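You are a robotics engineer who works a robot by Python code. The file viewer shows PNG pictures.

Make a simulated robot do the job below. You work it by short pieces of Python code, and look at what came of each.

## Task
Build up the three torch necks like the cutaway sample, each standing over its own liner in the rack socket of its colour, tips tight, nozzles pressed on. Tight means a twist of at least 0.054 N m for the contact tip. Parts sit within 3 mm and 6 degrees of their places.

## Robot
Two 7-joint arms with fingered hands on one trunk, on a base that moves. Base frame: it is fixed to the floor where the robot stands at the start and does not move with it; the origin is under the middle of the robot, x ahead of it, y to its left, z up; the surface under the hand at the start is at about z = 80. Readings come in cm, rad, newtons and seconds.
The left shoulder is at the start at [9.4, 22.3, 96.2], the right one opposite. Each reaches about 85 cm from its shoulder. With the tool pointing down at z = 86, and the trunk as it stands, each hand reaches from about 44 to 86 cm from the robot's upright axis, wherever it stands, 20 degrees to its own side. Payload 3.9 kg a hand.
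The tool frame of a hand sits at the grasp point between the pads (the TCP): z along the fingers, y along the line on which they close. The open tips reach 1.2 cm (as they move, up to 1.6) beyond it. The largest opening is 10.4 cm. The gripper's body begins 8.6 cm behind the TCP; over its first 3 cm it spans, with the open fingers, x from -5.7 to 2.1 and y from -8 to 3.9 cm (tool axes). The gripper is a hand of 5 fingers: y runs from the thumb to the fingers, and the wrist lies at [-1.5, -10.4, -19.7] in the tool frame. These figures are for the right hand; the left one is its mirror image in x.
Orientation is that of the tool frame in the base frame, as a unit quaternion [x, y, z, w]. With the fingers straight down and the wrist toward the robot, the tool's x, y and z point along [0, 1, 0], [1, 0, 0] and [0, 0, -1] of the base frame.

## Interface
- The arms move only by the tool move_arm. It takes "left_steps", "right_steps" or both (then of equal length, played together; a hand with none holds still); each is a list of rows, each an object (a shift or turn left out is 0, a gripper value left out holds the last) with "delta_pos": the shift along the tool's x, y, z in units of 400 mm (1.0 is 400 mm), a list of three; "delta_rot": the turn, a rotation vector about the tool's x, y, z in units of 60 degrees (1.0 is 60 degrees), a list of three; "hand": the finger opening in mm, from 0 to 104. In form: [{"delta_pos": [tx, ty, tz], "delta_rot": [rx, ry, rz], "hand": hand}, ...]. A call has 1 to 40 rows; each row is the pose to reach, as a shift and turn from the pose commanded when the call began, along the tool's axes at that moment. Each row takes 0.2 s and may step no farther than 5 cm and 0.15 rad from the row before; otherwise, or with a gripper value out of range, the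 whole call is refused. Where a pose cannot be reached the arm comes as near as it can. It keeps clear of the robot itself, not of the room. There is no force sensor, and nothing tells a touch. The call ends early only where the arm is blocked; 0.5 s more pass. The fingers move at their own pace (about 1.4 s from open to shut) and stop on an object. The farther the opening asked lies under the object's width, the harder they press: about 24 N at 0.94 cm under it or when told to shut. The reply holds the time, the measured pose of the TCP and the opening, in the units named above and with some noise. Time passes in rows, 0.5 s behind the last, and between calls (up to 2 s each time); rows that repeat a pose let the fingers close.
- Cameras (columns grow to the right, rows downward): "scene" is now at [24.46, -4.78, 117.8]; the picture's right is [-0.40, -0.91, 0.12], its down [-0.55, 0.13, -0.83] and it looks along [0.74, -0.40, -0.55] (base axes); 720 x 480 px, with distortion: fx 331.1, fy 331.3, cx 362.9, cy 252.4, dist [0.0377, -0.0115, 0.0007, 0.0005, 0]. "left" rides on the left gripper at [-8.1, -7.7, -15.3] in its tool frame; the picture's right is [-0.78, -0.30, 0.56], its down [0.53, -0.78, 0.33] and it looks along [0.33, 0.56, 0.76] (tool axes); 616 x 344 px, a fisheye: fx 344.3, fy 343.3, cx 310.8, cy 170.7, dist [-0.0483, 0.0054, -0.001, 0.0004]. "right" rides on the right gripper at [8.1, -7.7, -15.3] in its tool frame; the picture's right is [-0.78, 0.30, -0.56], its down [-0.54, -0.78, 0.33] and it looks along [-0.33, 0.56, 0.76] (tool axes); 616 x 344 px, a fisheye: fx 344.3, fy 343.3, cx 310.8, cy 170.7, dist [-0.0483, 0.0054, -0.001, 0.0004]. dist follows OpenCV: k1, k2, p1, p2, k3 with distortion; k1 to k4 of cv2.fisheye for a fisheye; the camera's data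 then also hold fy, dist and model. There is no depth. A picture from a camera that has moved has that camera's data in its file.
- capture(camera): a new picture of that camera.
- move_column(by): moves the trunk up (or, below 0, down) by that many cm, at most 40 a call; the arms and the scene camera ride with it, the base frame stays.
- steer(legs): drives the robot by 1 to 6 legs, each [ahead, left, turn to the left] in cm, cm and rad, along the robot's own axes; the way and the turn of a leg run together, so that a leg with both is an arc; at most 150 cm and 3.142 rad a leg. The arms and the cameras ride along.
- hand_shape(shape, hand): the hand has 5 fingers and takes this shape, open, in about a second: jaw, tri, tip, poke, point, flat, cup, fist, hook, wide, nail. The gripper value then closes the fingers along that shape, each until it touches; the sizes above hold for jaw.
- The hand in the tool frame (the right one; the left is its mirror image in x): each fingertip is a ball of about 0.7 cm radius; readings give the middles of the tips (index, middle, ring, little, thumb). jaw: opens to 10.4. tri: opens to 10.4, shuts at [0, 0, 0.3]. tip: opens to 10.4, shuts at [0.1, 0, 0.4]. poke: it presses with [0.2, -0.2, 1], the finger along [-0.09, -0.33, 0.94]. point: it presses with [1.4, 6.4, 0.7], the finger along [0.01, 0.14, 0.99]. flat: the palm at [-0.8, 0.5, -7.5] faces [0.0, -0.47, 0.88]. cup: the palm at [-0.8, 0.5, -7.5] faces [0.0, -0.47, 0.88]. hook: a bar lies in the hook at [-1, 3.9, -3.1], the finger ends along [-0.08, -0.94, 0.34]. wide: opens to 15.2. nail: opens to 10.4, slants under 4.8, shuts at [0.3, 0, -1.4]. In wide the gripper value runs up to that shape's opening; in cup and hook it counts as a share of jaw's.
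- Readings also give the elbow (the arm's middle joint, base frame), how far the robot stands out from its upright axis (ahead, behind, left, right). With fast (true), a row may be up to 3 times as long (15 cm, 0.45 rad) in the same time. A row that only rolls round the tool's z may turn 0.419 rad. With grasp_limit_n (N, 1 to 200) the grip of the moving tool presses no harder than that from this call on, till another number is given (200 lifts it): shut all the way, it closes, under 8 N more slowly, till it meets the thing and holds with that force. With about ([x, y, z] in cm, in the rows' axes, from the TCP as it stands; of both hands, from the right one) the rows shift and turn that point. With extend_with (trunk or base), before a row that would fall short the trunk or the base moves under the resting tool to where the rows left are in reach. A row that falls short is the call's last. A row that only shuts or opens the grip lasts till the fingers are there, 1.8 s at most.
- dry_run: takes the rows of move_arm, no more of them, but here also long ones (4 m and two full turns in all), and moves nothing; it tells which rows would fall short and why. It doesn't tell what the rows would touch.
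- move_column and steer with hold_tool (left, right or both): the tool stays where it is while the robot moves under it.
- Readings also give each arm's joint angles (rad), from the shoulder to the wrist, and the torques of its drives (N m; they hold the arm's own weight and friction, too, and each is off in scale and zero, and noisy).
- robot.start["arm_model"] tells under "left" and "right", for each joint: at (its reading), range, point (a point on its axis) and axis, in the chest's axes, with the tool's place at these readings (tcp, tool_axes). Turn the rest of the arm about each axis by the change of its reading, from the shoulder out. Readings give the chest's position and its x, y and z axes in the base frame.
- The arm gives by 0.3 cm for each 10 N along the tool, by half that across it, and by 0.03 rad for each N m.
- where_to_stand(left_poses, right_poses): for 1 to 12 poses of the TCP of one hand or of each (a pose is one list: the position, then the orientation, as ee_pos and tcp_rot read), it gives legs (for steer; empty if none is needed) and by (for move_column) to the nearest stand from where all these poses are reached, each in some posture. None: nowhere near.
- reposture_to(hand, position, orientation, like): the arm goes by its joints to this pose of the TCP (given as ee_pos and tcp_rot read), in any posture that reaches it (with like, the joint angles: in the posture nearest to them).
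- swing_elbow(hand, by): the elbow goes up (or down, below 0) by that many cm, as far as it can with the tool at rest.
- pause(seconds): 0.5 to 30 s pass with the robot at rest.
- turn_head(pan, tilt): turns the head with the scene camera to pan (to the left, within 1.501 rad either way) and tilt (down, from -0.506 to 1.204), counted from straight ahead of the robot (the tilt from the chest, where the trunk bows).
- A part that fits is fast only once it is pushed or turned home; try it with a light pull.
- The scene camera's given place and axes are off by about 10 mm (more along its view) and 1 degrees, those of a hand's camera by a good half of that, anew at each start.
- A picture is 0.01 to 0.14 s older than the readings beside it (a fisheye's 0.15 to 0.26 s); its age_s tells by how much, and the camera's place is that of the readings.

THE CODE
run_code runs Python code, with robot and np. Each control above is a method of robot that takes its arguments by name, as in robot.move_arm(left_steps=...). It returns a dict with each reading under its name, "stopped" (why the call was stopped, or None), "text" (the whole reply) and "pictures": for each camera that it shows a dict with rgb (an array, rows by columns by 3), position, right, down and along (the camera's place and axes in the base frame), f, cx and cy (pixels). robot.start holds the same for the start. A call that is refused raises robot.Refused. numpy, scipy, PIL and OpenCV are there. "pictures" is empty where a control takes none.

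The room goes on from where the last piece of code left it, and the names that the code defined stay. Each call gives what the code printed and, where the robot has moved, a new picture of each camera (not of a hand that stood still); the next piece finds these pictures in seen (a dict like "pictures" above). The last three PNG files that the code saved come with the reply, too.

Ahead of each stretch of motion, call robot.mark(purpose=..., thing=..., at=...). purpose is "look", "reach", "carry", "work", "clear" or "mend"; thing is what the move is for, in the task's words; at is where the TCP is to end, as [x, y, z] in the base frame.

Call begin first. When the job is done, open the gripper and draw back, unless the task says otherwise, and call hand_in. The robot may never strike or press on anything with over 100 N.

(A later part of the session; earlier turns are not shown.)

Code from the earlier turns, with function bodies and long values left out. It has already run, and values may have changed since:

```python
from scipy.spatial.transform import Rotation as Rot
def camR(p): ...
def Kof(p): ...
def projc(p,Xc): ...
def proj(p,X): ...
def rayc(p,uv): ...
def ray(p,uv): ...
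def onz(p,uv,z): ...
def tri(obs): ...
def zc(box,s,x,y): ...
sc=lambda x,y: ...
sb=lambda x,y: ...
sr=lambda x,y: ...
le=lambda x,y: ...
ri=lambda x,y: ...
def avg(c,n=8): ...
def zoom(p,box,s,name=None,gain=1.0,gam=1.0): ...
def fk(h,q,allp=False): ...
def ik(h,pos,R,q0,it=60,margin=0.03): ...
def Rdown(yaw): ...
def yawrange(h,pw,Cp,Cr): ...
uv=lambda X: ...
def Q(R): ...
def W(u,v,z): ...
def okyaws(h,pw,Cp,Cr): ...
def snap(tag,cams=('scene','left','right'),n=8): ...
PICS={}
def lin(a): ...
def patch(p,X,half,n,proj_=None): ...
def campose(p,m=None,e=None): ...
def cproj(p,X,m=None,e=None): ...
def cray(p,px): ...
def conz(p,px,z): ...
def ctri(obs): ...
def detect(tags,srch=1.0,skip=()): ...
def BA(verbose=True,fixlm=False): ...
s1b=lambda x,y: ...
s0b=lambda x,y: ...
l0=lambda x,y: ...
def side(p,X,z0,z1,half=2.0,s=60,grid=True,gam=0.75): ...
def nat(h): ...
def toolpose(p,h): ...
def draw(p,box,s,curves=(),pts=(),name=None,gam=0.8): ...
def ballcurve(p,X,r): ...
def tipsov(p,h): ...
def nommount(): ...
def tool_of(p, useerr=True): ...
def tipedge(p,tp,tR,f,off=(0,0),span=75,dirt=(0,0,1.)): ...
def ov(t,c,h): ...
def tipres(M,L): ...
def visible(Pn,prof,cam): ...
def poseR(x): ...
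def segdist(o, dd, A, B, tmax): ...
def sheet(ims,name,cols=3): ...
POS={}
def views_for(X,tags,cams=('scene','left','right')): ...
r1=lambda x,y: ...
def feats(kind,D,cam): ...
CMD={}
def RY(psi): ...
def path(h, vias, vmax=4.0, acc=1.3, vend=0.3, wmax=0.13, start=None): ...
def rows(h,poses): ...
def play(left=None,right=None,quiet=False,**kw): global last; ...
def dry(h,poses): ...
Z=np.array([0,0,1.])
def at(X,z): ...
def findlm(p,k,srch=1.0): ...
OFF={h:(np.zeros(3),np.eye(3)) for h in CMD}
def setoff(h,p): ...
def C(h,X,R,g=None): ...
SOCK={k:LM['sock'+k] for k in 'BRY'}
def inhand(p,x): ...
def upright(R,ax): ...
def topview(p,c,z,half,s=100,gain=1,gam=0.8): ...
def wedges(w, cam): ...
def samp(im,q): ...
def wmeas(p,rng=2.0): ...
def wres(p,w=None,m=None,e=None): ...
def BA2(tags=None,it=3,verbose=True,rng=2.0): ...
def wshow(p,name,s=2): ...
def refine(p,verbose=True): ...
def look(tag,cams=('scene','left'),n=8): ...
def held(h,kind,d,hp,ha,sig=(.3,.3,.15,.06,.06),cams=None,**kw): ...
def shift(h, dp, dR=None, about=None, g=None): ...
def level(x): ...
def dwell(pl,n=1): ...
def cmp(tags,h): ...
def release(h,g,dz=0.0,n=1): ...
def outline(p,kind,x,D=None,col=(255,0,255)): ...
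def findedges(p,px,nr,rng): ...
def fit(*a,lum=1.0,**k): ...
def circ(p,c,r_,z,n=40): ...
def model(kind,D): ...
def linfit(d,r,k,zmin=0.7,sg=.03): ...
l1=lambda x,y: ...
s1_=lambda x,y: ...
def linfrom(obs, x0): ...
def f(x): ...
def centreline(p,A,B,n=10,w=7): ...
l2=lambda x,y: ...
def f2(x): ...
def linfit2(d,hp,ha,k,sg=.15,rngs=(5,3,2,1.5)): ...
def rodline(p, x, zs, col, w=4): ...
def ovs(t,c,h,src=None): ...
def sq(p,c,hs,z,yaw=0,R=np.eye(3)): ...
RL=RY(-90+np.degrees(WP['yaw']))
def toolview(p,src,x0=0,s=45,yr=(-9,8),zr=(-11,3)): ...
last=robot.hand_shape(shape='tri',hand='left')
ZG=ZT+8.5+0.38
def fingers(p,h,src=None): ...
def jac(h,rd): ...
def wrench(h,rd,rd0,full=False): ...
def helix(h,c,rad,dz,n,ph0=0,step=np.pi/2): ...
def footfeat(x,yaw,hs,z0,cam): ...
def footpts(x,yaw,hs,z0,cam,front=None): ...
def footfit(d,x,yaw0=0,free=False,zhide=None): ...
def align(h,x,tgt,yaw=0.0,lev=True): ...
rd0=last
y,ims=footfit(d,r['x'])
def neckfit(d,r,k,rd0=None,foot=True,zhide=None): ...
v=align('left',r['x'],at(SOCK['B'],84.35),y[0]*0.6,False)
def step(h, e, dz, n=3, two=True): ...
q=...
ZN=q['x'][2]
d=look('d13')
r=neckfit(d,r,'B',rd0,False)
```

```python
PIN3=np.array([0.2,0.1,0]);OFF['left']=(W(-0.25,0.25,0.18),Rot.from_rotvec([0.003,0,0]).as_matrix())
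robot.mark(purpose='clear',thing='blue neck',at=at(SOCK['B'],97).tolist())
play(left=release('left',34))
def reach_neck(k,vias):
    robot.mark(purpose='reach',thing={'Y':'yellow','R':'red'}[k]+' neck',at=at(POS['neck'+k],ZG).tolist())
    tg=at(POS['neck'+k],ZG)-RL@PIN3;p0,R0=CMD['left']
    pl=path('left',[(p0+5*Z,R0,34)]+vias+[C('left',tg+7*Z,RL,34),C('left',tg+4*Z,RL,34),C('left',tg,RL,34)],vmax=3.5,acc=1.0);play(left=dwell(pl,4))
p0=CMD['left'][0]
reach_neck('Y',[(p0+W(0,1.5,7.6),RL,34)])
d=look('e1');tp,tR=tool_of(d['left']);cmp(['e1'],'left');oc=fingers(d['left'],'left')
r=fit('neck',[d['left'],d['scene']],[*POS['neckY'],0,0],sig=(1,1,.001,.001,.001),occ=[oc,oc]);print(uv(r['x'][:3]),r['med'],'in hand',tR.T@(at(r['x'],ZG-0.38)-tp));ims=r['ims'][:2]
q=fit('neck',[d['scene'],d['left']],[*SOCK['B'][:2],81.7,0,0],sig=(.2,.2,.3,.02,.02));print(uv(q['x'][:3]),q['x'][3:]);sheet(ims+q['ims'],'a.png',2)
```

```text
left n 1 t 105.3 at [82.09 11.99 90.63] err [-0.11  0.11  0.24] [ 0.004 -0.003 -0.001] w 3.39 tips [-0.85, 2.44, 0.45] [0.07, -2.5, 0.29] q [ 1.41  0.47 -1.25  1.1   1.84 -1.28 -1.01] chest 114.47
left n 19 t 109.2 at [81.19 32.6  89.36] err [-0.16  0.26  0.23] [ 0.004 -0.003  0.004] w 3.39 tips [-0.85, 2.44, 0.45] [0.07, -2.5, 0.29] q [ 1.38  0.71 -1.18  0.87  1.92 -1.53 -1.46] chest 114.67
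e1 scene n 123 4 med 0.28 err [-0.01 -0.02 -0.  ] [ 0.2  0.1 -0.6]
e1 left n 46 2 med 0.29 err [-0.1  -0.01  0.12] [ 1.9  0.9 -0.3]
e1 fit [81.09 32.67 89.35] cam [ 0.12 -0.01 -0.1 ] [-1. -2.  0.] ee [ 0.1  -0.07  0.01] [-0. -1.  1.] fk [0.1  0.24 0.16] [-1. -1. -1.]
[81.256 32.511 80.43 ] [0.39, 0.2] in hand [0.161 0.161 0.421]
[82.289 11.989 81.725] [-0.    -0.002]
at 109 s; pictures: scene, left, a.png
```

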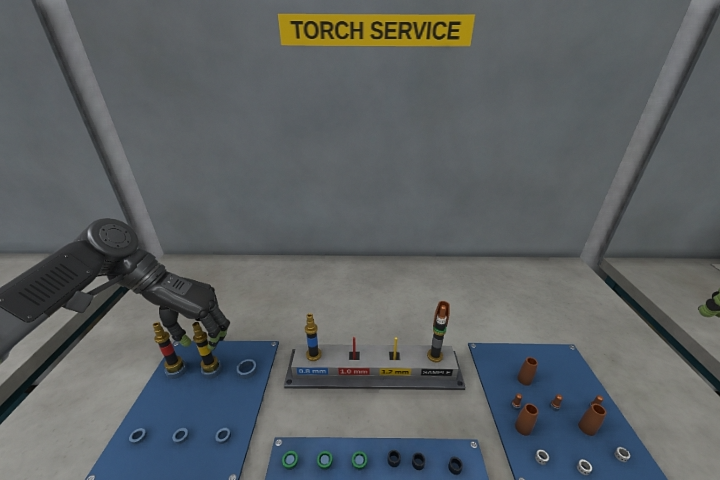

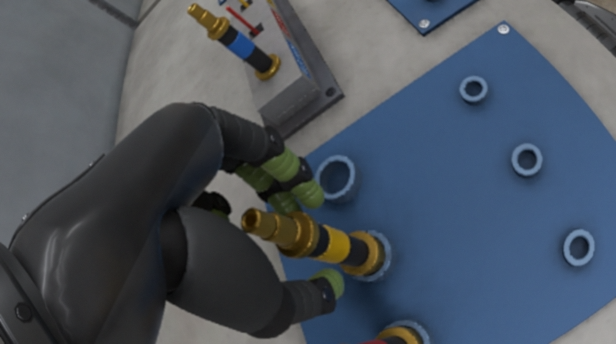

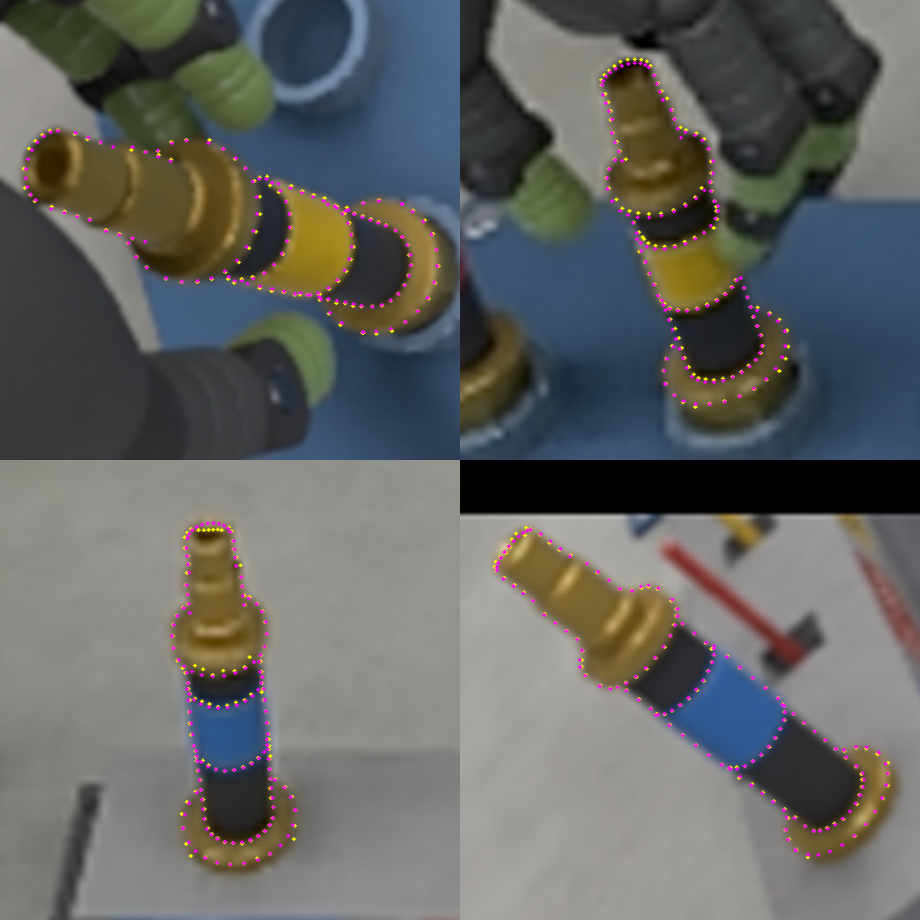

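```python
def pull_neck(k):
    p_,R_=CMD['left'];play(left=[(p_,R_,0)],grasp_limit_n=15);rd0=last
    robot.mark(purpose='work',thing={'Y':'yellow','R':'red'}[k]+' neck, eased out of its holder',at=(p_+2.5*Z).tolist())
    play(left=helix('left',np.zeros(3),0.15,0.9,5,np.pi/2));F=wrench('left',last,rd0);print(F)
    if F[2]<7: play(left=dwell(helix('left',np.zeros(3),0.12,1.6,5,np.pi/2),1));print(wrench('left',last,rd0))
    return rd0
rd0=pull_neck('Y')
d=look('e2');r=held('left','neck',d,np.array([0.2,0.1,8.95]),np.array([0,0,-1.]),sig=(.4,.4,.4,.04,.04),rngs=(6,4,3,2,1.5));sheet(r['ims'],'a.png',2)
```

```text
left n 1 t 110.7 at [81.19 32.59 89.36] err [-0.16  0.24  0.23] [ 0.004 -0.003  0.004] w 1.39 tips [-0.81, 1.29, 0.36] [0.0, -1.28, 0.3] q [ 1.38  0.71 -1.18  0.87  1.92 -1.53 -1.46] chest 114.66
left n 5 t 112.2 at [81.13 32.75 90.28] err [-0.22  0.4   0.25] [ 0.002 -0.003  0.004] w 1.2 tips [-0.98, 1.17, 0.38] [-0.01, -1.22, 0.15] q [ 1.38  0.72 -1.17  0.88  1.92 -1.55 -1.44] chest 114.58
[-0.369  0.01   3.717]
left n 6 t 113.8 at [81.24 32.58 91.89] err [-0.1   0.24  0.26] [ 0.004 -0.003  0.004] w 1.29 tips [-0.92, 1.14, 0.25] [0.11, -1.16, 0.16] q [ 1.41  0.72 -1.16  0.89  1.91 -1.57 -1.42] chest 114.58
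[-0.372 -0.565  1.365]
e2 scene n 125 4 med 0.25 err [-0.01 -0.02 -0.01] [ 0.1  0.2 -0.5]
e2 left n 58 3 med 0.42 err [-0.09 -0.11 -0.02] [1.2 1.6 1.2]
neck at [81.362 32.647 82.878] lean [ 0.002 -0.024] in hand [0.206 0.012 8.956] [ 0.003  0.022 -1.   ] n [99, 91] [0.19, 0.22] sd [0.007 0.008 0.009 0.001 0.001]
at 114 s; pictures: scene, left, a.png
```

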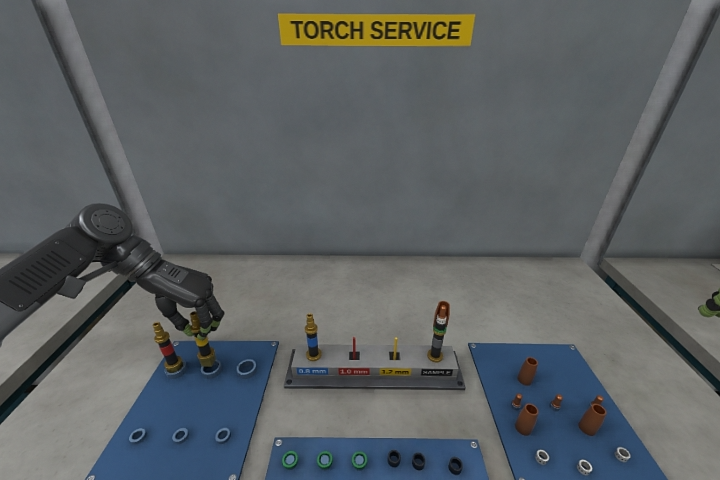

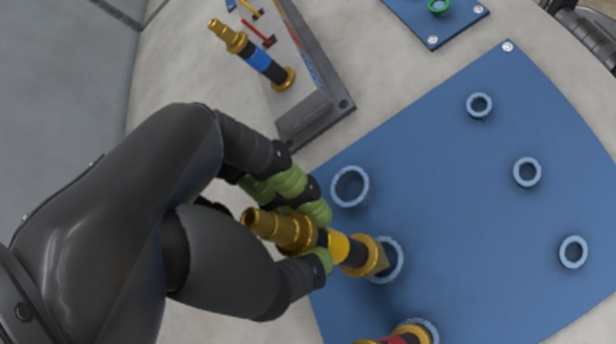

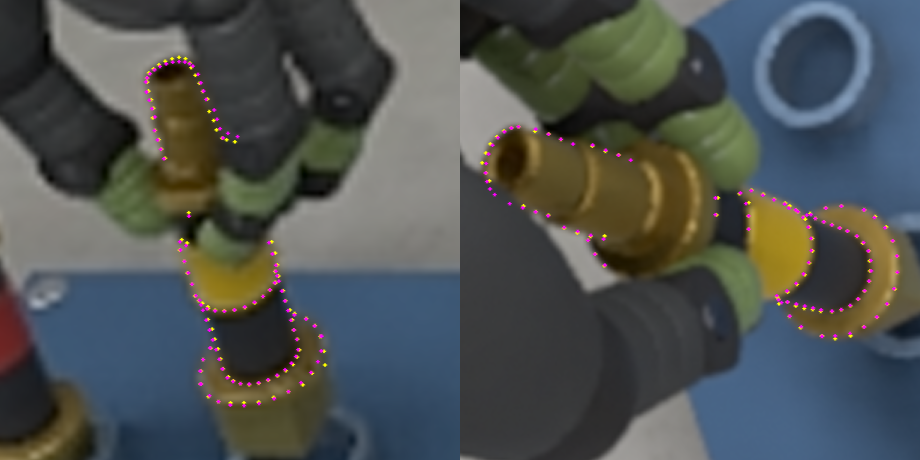

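```python
def carry_neck(k,r,vias):
    hp,ha=r['hp'],r['ha'];OFF['left']=(W(-0.17,0.2,0.22),Rot.from_rotvec([0.003,0,0]).as_matrix())
    robot.mark(purpose='carry',thing='%s neck over its liner into its socket'%{'Y':'yellow','R':'red'}[k],at=at(SOCK[k],90.6).tolist())
    Rt=upright(RL,ha);tg=at(SOCK[k],89.8)-Rt@hp
    pl=path('left',[(v,Rt,None) for v in vias]+[C('left',tg+W(-2,1.5,1.3),Rt),C('left',tg+0.9*Z,Rt),C('left',tg,Rt)],vmax=3.5,acc=0.9);play(left=dwell(pl,5))
carry_neck('Y',r,[W(80,29,96.5),W(76.5,18,99.5),W(76.5,7,100)])
d=look('e3');r=neckfit(d,r,'Y');rd0=last
```

```text
left n 22 t 118.3 at [82.26 -3.96 98.69] err [0.   0.07 0.16] [0.002 0.002 0.002] w 1.22 tips [-0.9, 1.14, 0.46] [-0.03, -1.16, 0.21] q [ 1.58  0.08 -1.26  0.84  1.82 -1.31 -0.87] chest 114.42
e3 scene n 117 5 med 0.27 err [-0.01 -0.02 -0.  ] [ 0.   0.2 -0.3]
e3 left n 63 3 med 0.37 err [-0.02  0.03  0.16] [-0.5  2.  -1.3]
neck at [82.426 -4.052 89.694] lean [ 0.    -0.009] in hand [ 0.214 -0.096  8.997] [ 0.001  0.032 -0.999] n [101, 87] [0.19, 0.28] sd [0.007 0.009 0.014 0.001 0.001]
off [ 0.102 -0.014] force 
foot yaw deg -0.5 [0.949 0.26 ] sd [0.018 0.003 0.003] [23, 17] med 0.20
at 118 s; pictures: scene, left, a.png
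```

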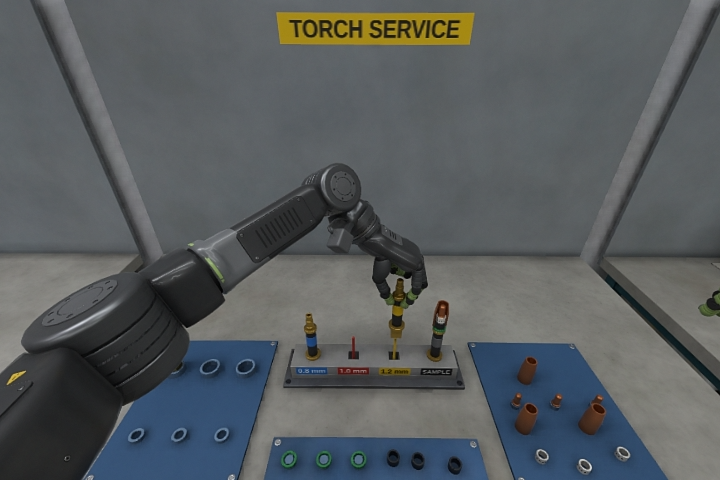

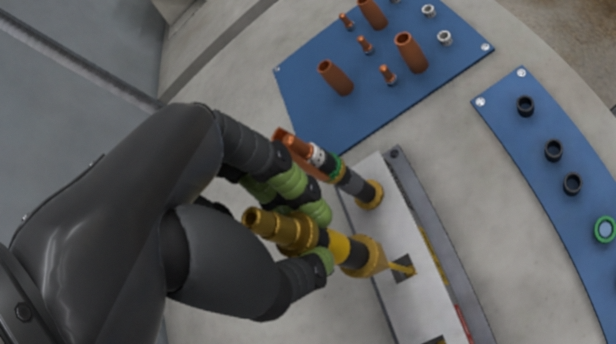

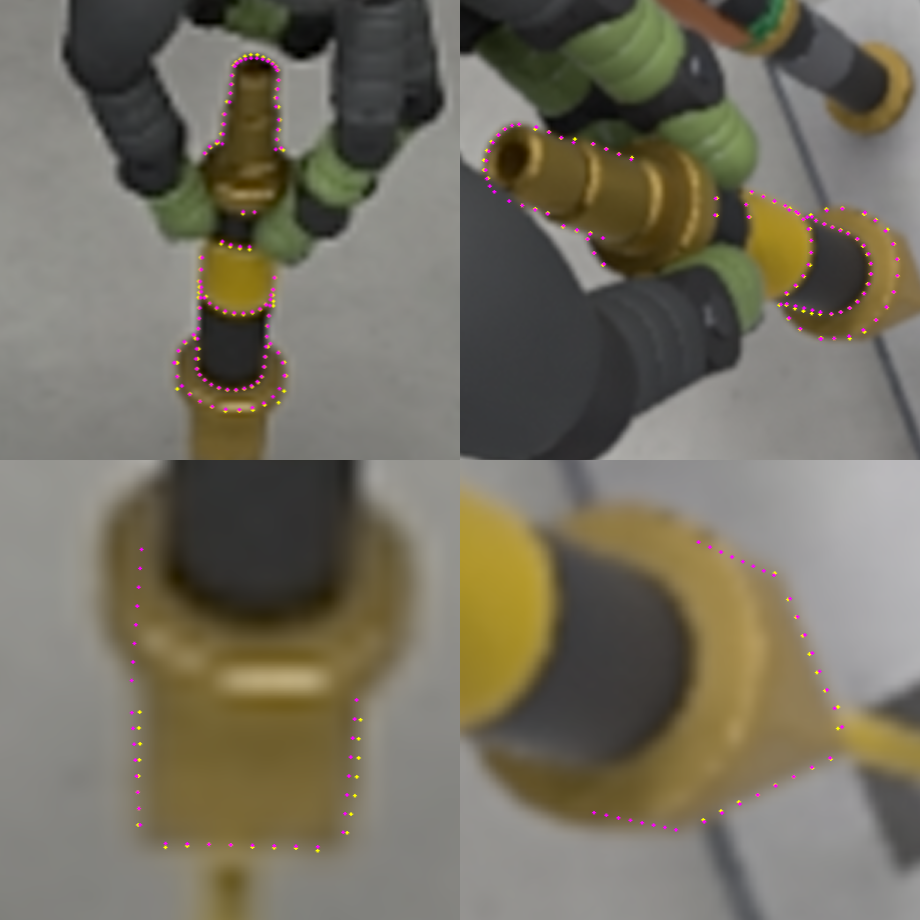

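```python
def lower_neck(k,r,tag):
    v=align('left',r['x'],at(SOCK[k],88.2),r['yaw'] if abs(r['yaw'])>0.012 else 0);dz=r['x'][2]-88.2
    play(left=path('left',[(v[0]+0.75*dz*Z,v[1],None),v],vmax=0.6,wmax=0.04));F=wrench('left',last,rd0);print(F)
    if F[2]>-3: play(left=dwell(path('left',[shift('left',-3.8*Z)],vmax=1.1),3))
    d=look(tag);return neckfit(d,r,k,rd0)
r=lower_neck('Y',r,'e4')
```

```text
left n 3 t 119.3 at [82.06 -3.65 97.14] err [-0.1  0.3  0.1] [0.001 0.002 0.002] w 1.22 tips [-0.9, 1.14, 0.46] [-0.03, -1.16, 0.21] q [ 1.55  0.1  -1.26  0.87  1.81 -1.29 -0.87] chest 114.42
[ 0.144 -0.89  -0.839]
left n 8 t 121.1 at [81.99 -3.66 93.33] err [-0.16  0.28  0.09] [0.001 0.002 0.002] w 1.22 tips [-0.9, 1.14, 0.46] [-0.03, -1.16, 0.21] q [ 1.48  0.1  -1.26  0.87  1.78 -1.24 -0.9 ] chest 114.42
e4 scene n 101 5 med 0.30 err [-0.01 -0.03  0.01] [ 0.2  0.3 -0.1]
e4 left n 44 3 med 0.31 err [ 0.02 -0.03  0.04] [ 0.2  2.  -1.1]
neck at [82.282 -3.931 84.404] lean [-0.004 -0.   ] in hand [ 0.258 -0.098  8.989] [-0.004  0.032 -0.999] n [98, 88] [0.11, 0.28] sd [0.007 0.01  0.014 0.001 0.001]
off [-0.042  0.108] force [-0.442 -0.508 -0.151]
foot yaw deg 1.0 [0.968 0.26 ] sd [0.015 0.007 0.003] [21, 14] med 0.15
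at 121 s; pictures: scene, left, a.png
```

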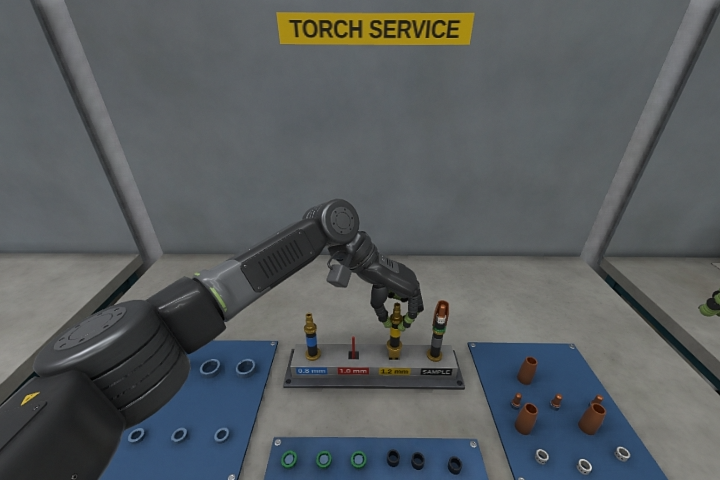

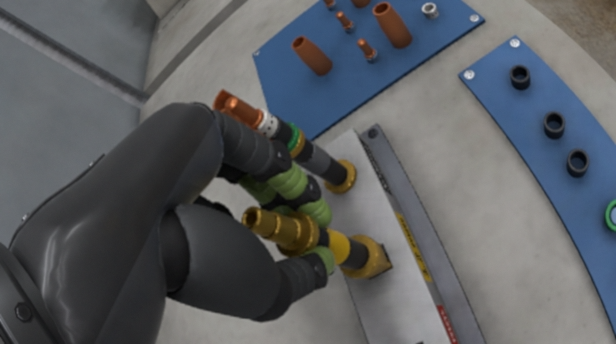

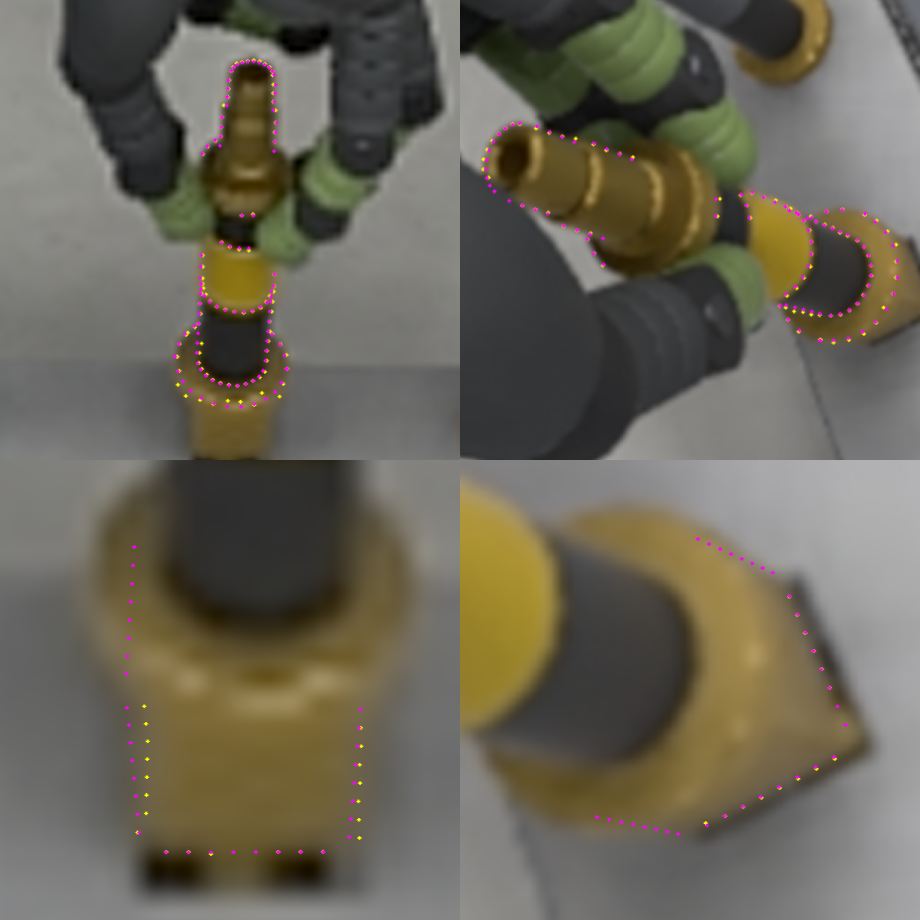

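```python
def seat_neck(k,r,tag):
    step('left',-r['off'],r['x'][2]-84.1)
    d=look(tag+'a');r=neckfit(d,r,k,rd0)
    if np.linalg.norm(r['off'])<0.08:
        e=-r['off'];play(left=dwell([shift('left',e-0.1*Z),shift('left',e-0.35*Z),shift('left',e-0.7*Z)],2))
        d=look(tag+'b');r=neckfit(d,r,k,rd0,False)
        if r['x'][2]<83.6 and wrench('left',last,rd0)[2]>-3:
            play(left=dwell(path('left',[shift('left',-r['off']*0.5+(ZN-0.15-r['x'][2])*Z)],vmax=0.5),2))
            d=look(tag+'c');r=neckfit(d,r,k,rd0,False)
    return r
r=seat_neck('Y',r,'e5')
```

```text
left n 5 t 122.2 at [81.96 -3.81 93.03] err [-0.23  0.25  0.1 ] [0.001 0.002 0.002] w 1.22 tips [-0.9, 1.14, 0.46] [-0.03, -1.16, 0.21] q [ 1.48  0.1  -1.26  0.87  1.78 -1.24 -0.91] chest 114.42
e5a scene n 101 4 med 0.28 err [-0.01 -0.03  0.01] [ 0.2  0.3 -0.2]
e5a left n 44 3 med 0.44 err [-0.03 -0.01  0.1 ] [0.1 2.7 1.2]
neck at [82.317 -4.024 84.063] lean [-0.004 -0.001] in hand [ 0.26  -0.1    9.001] [-0.004  0.032 -0.999] n [100, 88] [0.12, 0.29] sd [0.007 0.009 0.015 0.001 0.001]
off [-0.008  0.015] force [-0.231 -0.976 -0.653]
foot yaw deg 0.3 [0.951 0.26 ] sd [0.015 0.003 0.003] [23, 15] med 0.21
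left n 5 t 123.3 at [82.1  -3.84 92.54] err [-0.11  0.23  0.31] [0.004 0.005 0.   ] w 1.3 tips [-0.96, 1.11, 0.25] [-0.03, -1.16, 0.21] q [ 1.47  0.09 -1.26  0.86  1.78 -1.23 -0.92] chest 114.42
e5b scene n 100 5 med 0.28 err [-0.01 -0.03 -0.  ] [ 0.1  0.2 -0.1]
e5b left n 42 3 med 0.58 err [ 0.01  0.02 -0.02] [ 1.9  1.4 -0.7]
neck at [82.289 -4.006 83.487] lean [ 0.    -0.001] in hand [ 0.232 -0.105  8.982] [ 0.     0.032 -0.999] n [99, 87] [0.18, 0.27] sd [0.007 0.009 0.015 0.001 0.001]
off [-0.036  0.033] force [-0.175 -0.928 -0.567]
left n 6 t 124.6 at [82.12 -3.81 90.7 ] err [-0.1   0.27  0.39] [0.001 0.002 0.   ] w 1.3 tips [-0.96, 1.11, 0.25] [-0.03, -1.16, 0.21] q [ 1.45  0.09 -1.3   0.85  1.8  -1.2  -0.94] chest 114.39
e5c scene n 100 4 med 0.27 err [ 0.   -0.03  0.02] [ 0.3  0.6 -0.2]
e5c left n 45 2 med 0.57 err [-0.02 -0.03 -0.07] [ 0.5  0.8 -0.8]
neck at [82.298 -4.018 81.72 ] lean [ 0.004 -0.003] in hand [ 0.19  -0.123  8.954] [ 0.005  0.035 -0.999] n [98, 85] [0.13, 0.28] sd [0.007 0.009 0.015 0.001 0.001]
off [-0.027  0.021] force [-0.107 -0.738 -5.241]
at 125 s; pictures: scene, left, a.png
```

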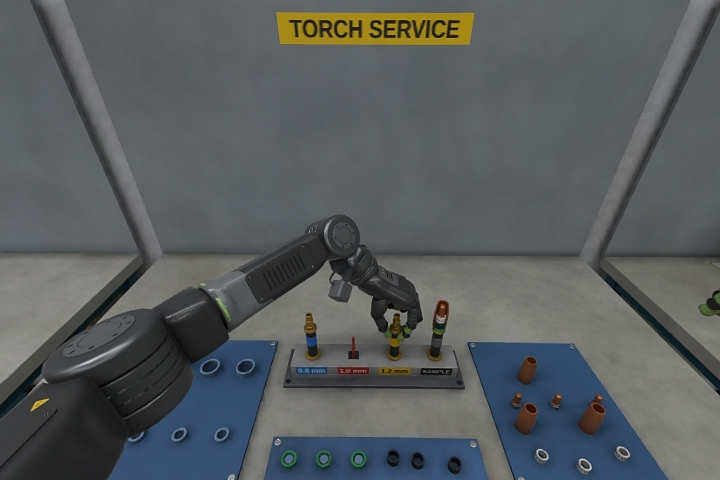

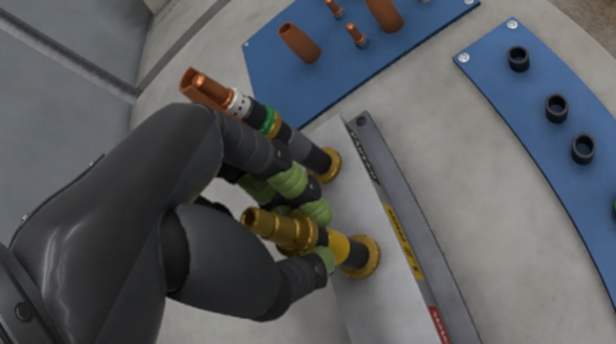

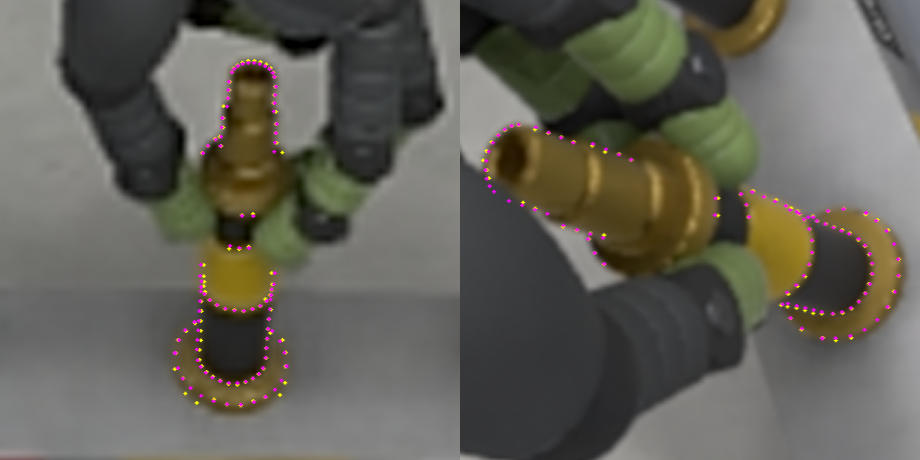

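```python
robot.mark(purpose='clear',thing='yellow neck',at=at(SOCK['Y'],98).tolist())
play(left=release('left',32));OFF['left']=(W(-0.23,0.28,0.22),Rot.from_rotvec([0.003,0,0]).as_matrix())
p0=CMD['left'][0]
reach_neck('R',[(p0+W(0,1.5,7.8),RL,34),(W(81.3,22,98.5),RL,34)])
d=look('f1');tp,tR=tool_of(d['left']);cmp(['f1'],'left');oc=fingers(d['left'],'left')
r=fit('neck',[d['left'],d['scene']],[*POS['neckR'],0,0],sig=(1,1,.001,.001,.001),occ=[oc,oc]);print(uv(r['x'][:3]),r['med'],'in hand',tR.T@(at(r['x'],ZG-0.38)-tp));ims=r['ims'][:2]
q=fit('neck',[d['scene']],[*SOCK['Y'][:2],81.7,0,0],sig=(.05,.05,.3,.02,.02));print(uv(q['x'][:3]),q['x'][3:]);sheet(ims+q['ims'],'a.png',3)
```

```text
left n 1 t 126.1 at [82.15 -3.72 90.5 ] err [-0.07  0.36  0.19] [0.001 0.002 0.   ] w 3.4 tips [-0.79, 2.24, 0.37] [0.02, -2.34, 0.31] q [ 1.45  0.09 -1.3   0.85  1.8  -1.2  -0.94] chest 114.39
left n 26 t 131.5 at [81.09 39.63 89.33] err [-0.24  0.29  0.24] [ 0.006 -0.002  0.   ] w 3.52 tips [-0.81, 2.45, 0.39] [-0.03, -2.48, 0.31] q [ 1.41  0.7  -1.14  0.61  1.88 -1.66 -1.67] chest 114.56
f1 scene n 119 4 med 0.28 err [-0. -0. -0.] [-0.1  0.4 -0.5]
f1 left n 41 0 med 0.30 err [-0.15 -0.04  0.08] [ 1.6  1.3 -0.3]
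f1 fit [81.   39.65 89.35] cam [ 0.18  0.03 -0.05] [-1. -2.  0.] ee [ 0.09 -0.02 -0.02] [ 2. -2. -1.] fk [0.07 0.09 0.15] [-3. -3. -1.]
[81.256 39.512 80.43 ] [0.29, 0.2] in hand [0.253 0.139 0.416]
[82.336 -4.043 81.675] [0.001 0.002]
at 132 s; pictures: scene, left, a.png
```

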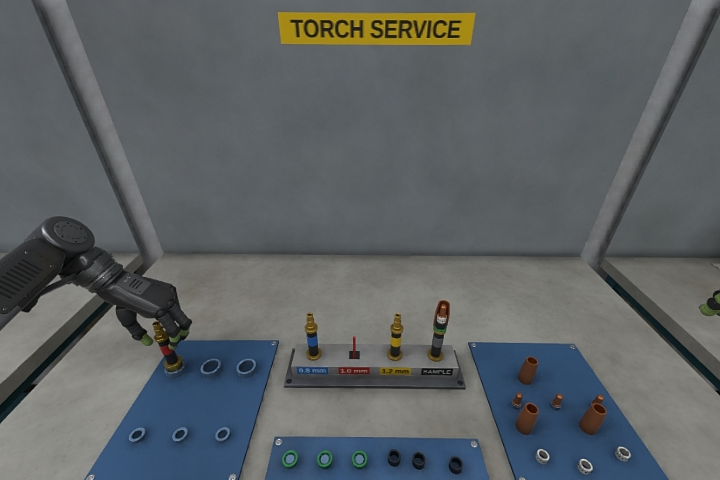

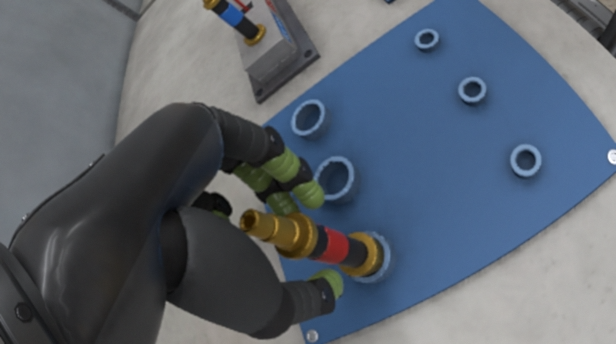

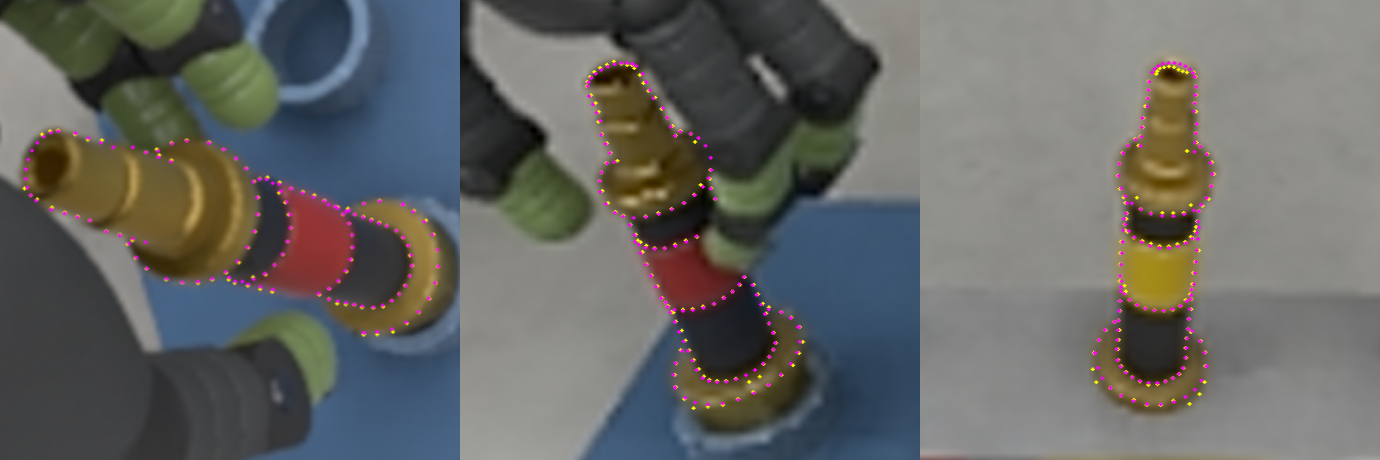

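```python
rd0=pull_neck('R')
d=look('f2');r=held('left','neck',d,np.array([0.2,0.05,8.95]),np.array([0,0.02,-1.]),sig=(.4,.4,.4,.04,.04),rngs=(6,4,3,2,1.5));sheet(r['ims'],'a.png',2)
```

```text
left n 1 t 133.2 at [81.05 39.64 89.33] err [-0.28  0.31  0.24] [ 0.004 -0.003  0.   ] w 1.25 tips [-0.87, 1.06, 0.39] [0.01, -1.15, 0.26] q [ 1.41  0.7  -1.14  0.61  1.88 -1.66 -1.67] chest 114.56
left n 5 t 134.7 at [81.02 39.76 89.65] err [-0.31  0.42 -0.34] [ 0.003 -0.001 -0.002] w 1.06 tips [-0.92, 0.92, 0.44] [-0.16, -1.1, 0.29] q [ 1.42  0.7  -1.18  0.62  1.91 -1.66 -1.66] chest 114.68
[ 1.103  0.669 13.385]
f2 scene n 119 4 med 0.28 err [-0.01 -0.02 -0.01] [-0.1  0.2 -0.3]
f2 left n 42 0 med 0.31 err [-0.07  0.04  0.04] [ 2.   0.7 -1.4]
neck at [81.213 39.537 80.505] lean [ 0.01  -0.006] in hand [0.264 0.199 9.116] [ 0.009  0.004 -1.   ] n [86, 77] [0.2, 0.27] sd [0.007 0.008 0.01  0.001 0.001]
at 135 s; pictures: scene, left, a.png
```

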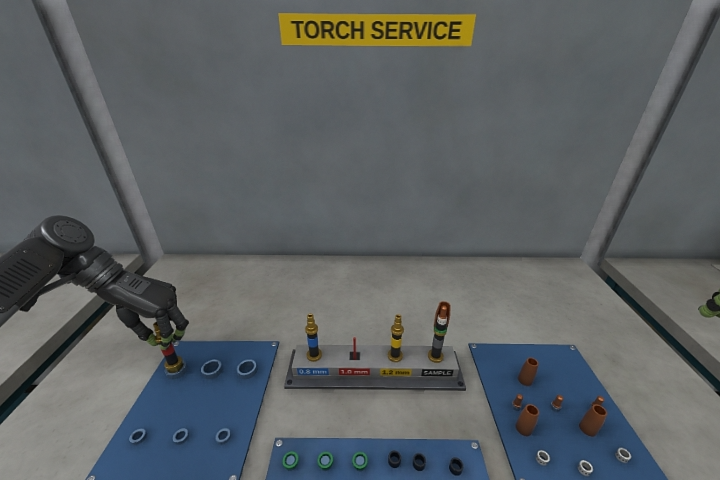

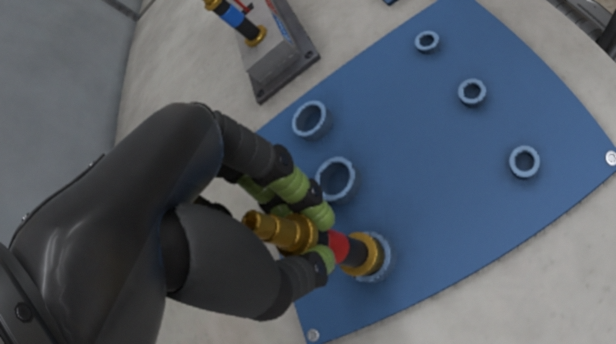

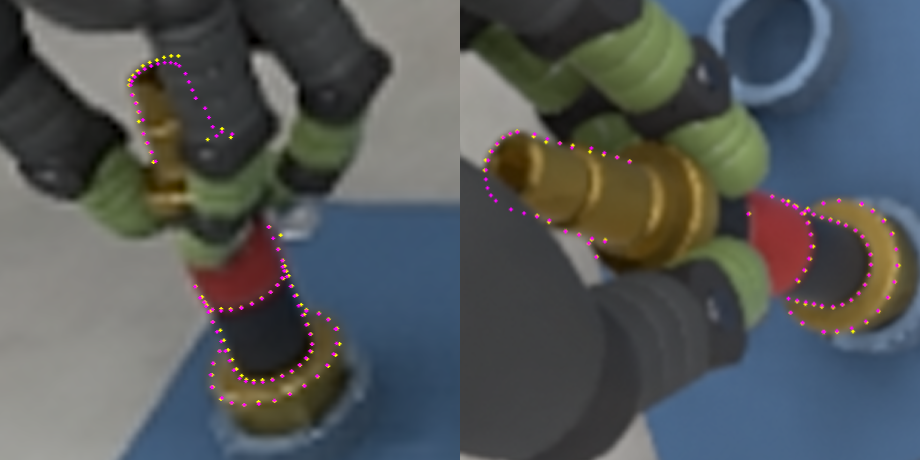

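```python
pc,Rc=CMD['left']
play(left=dwell([(pc+W(-0.15,0,0),Rc,None),(pc+W(-0.3,-0.05,0),Rc,None)],1));F=wrench('left',last,rd0);print(F)
if F[2]<7:
    play(left=dwell(helix('left',W(0.14,0.03,0),0.13,1.6,6,np.pi),1));print(wrench('left',last,rd0))
d=look('f3');r=held('left','neck',d,r['hp'],r['ha'],sig=(.4,.4,.4,.04,.04),rngs=(6,4,3,2,1.5));sheet(r['ims'],'a.png',2)
```

```text
left n 3 t 135.6 at [80.94 39.55 90.18] err [-0.09  0.26  0.19] [ 0.002 -0.005  0.   ] w 1.09 tips [-0.92, 0.92, 0.44] [-0.16, -1.1, 0.29] q [ 1.42  0.72 -1.17  0.65  1.92 -1.66 -1.65] chest 114.69
[-1.759 -0.135  3.454]
left n 7 t 137.3 at [81.05 39.74 91.76] err [-0.12  0.42  0.17] [ 0.001 -0.001  0.   ] w 1.15 tips [-0.82, 0.86, 0.41] [-0.16, -1.1, 0.29] q [ 1.45  0.72 -1.16  0.64  1.9  -1.68 -1.63] chest 114.68
[-1.011 -0.329  1.402]
f3 scene n 121 5 med 0.29 err [-0.01 -0.   -0.  ] [ 0.   0.4 -0.5]
f3 left n 52 2 med 0.30 err [ 0.02 -0.04 -0.05] [ 0.4 -0.1 -0.3]
neck at [81.004 39.871 82.754] lean [ 0.039 -0.041] in hand [ 0.11  -0.177  9.118] [ 0.041  0.04  -0.998] n [84, 74] [0.11, 0.33] sd [0.007 0.008 0.01  0.001 0.001]
at 137 s; pictures: scene, left, a.png
```

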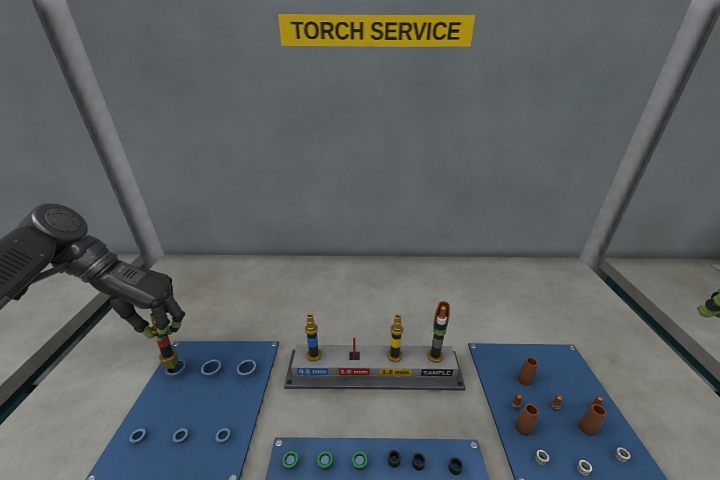

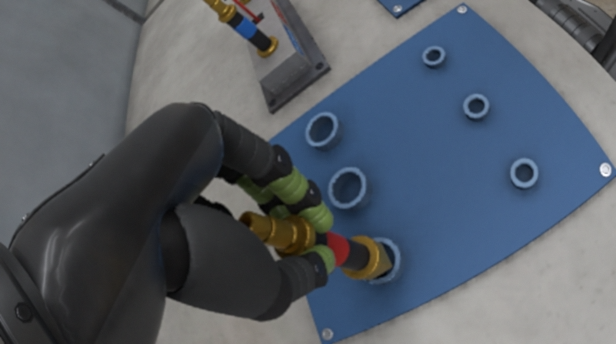

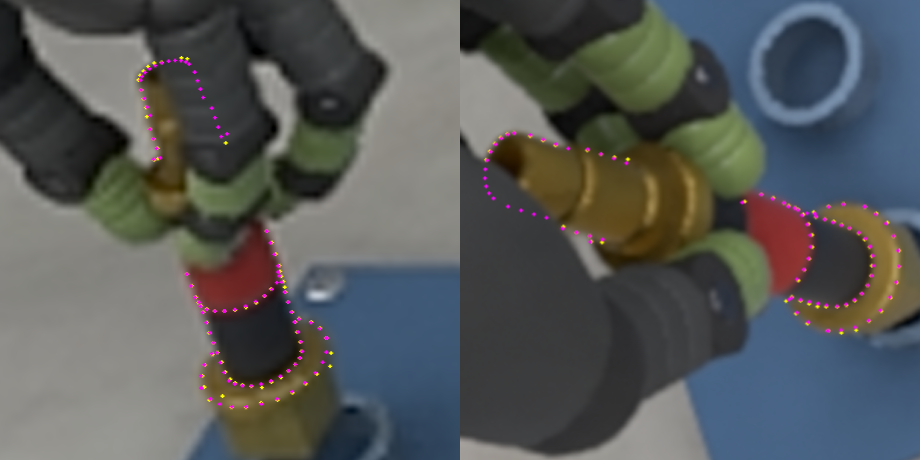

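```python
carry_neck('R',r,[W(80,35,96.5),W(76.5,23,99.5),W(76.5,11.5,100)])
d=look('f4');r=neckfit(d,r,'R');rd0=last
```

```text
left n 22 t 141.8 at [81.91  4.21 98.84] err [-0.1   0.25  0.15] [ 0.004  0.002 -0.   ] w 1.15 tips [-0.85, 0.54, 0.27] [-0.16, -1.1, 0.29] q [ 1.54  0.32 -1.23  1.07  1.84 -1.32 -0.89] chest 114.52
f4 scene n 117 6 med 0.26 err [-0.    0.   -0.02] [-0.2  0.4 -0.4]
f4 left n 56 5 med 0.32 err [ 0.02 -0.04  0.05] [-0.1  0.5 -0.3]
neck at [81.846  4.097 89.735] lean [ 0.066 -0.012] in hand [-0.347 -0.249  9.09 ] [ 0.105  0.052 -0.993] n [97, 73] [0.1, 0.2] sd [0.008 0.011 0.012 0.002 0.001]
off [-0.474  0.126] force 
foot yaw deg 5.8 [0.951 0.26 ] sd [0.014 0.003 0.003] [24, 20] med 0.12
at 142 s; pictures: scene, left, a.png
```

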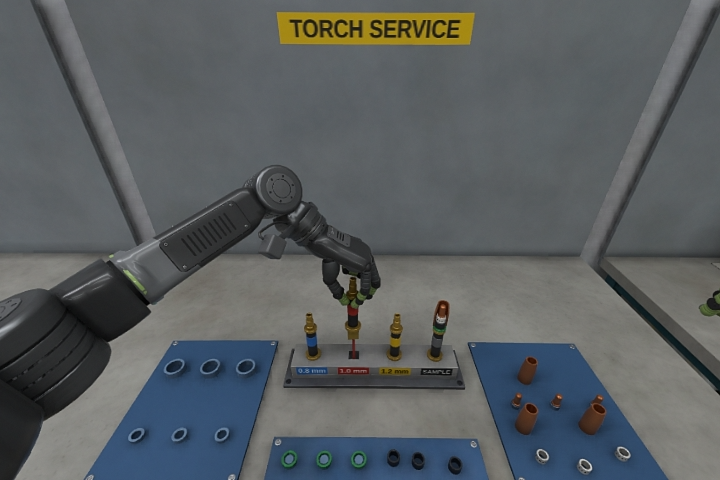

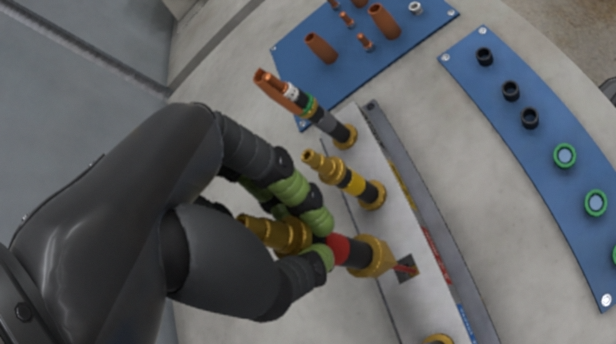

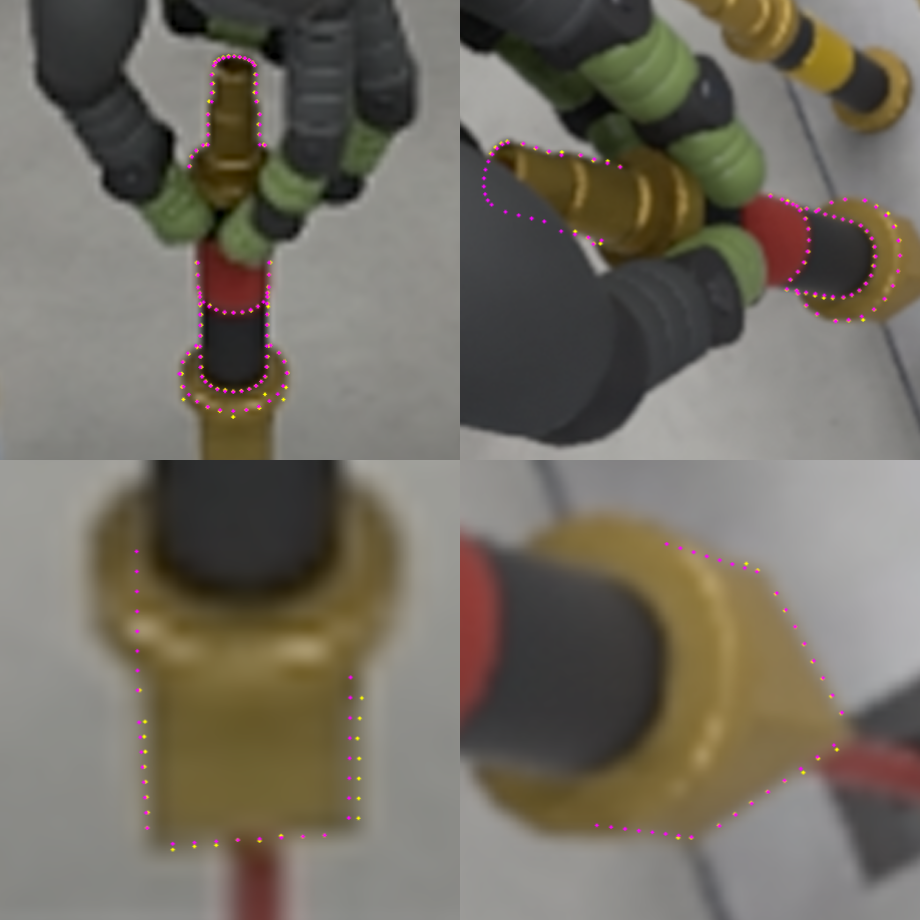

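```python
import inspect
robot.mark(purpose="carry",thing="red torch neck over its liner into the red socket",at=list(at(SOCK['R'],90.9)))
v=align('left',r['x'],at(SOCK['R'],89.45),r['yaw'])
play(left=dwell(path('left',[v],vmax=0.5,wmax=0.04),3))
d=look('f4b');r=neckfit(d,r,'R',rd0)
print(last['text'][:600])
```

```text
left n 7 t 143.3 at [81.78  4.12 98.6 ] err [-0.11  0.13  0.21] [0.004 0.003 0.001] w 1.15 tips [-0.85, 0.54, 0.27] [-0.16, -1.1, 0.29] q [ 1.52  0.33 -1.21  1.09  1.84 -1.32 -1.01] chest 114.52
f4b scene n 119 6 med 0.27 err [-0.   -0.   -0.02] [-0.1  0.4 -0.5]
f4b left n 58 4 med 0.32 err [-0.05 -0.05  0.07] [ 1.7  0.7 -2.1]
neck at [82.245  3.914 89.507] lean [ 0.008 -0.   ] in hand [-0.409 -0.227  9.106] [ 0.113  0.049 -0.992] n [96, 70] [0.13, 0.24] sd [0.008 0.012 0.012 0.002 0.001]
off [-0.075 -0.058] force [-0.265  0.497  0.632]
foot yaw deg -1.3 [0.953 0.26 ] sd [0.012 0.004 0.003] [23, 19] med 0.20
time_s: 143.3
left_ee_pos: [76.54, -29.1, 98.6]
left_tcp_rot: [0.965, -0.254, 0.044, 0.038]
left_width: 1.15
left_shape: tri
left_fingertips: [[-0.85, 0.54, 0.27], [0.88, 1.58, 0.45], [2.46, -0.4, -6.63], [3.7, -0.57, -7.12], [-0.16, -1.1, 0.29]]
left_joint angles: [1.52, 0.33, -1.21, 1.089, 1.84, -1.323, -1.007]
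left_joint torques: [18.59, 1.01, 7.01, 1.36, 0.55, 0.74, 0.01]
left_elbow: [67.01, 7.08, 111.44]
right_ee_pos: [41.05, -60.66, 110.15]
right_tcp_rot: [0.836, 0.549, 0.001, -0.001]
right_width: 10.38
right_shape: jaw
right_fingertips: [[0.61, 5.82, 0.27], [-1.1, 5.92, 0.38], [-2.81, 5
at 143 s; pictures: scene, left, a.png
```

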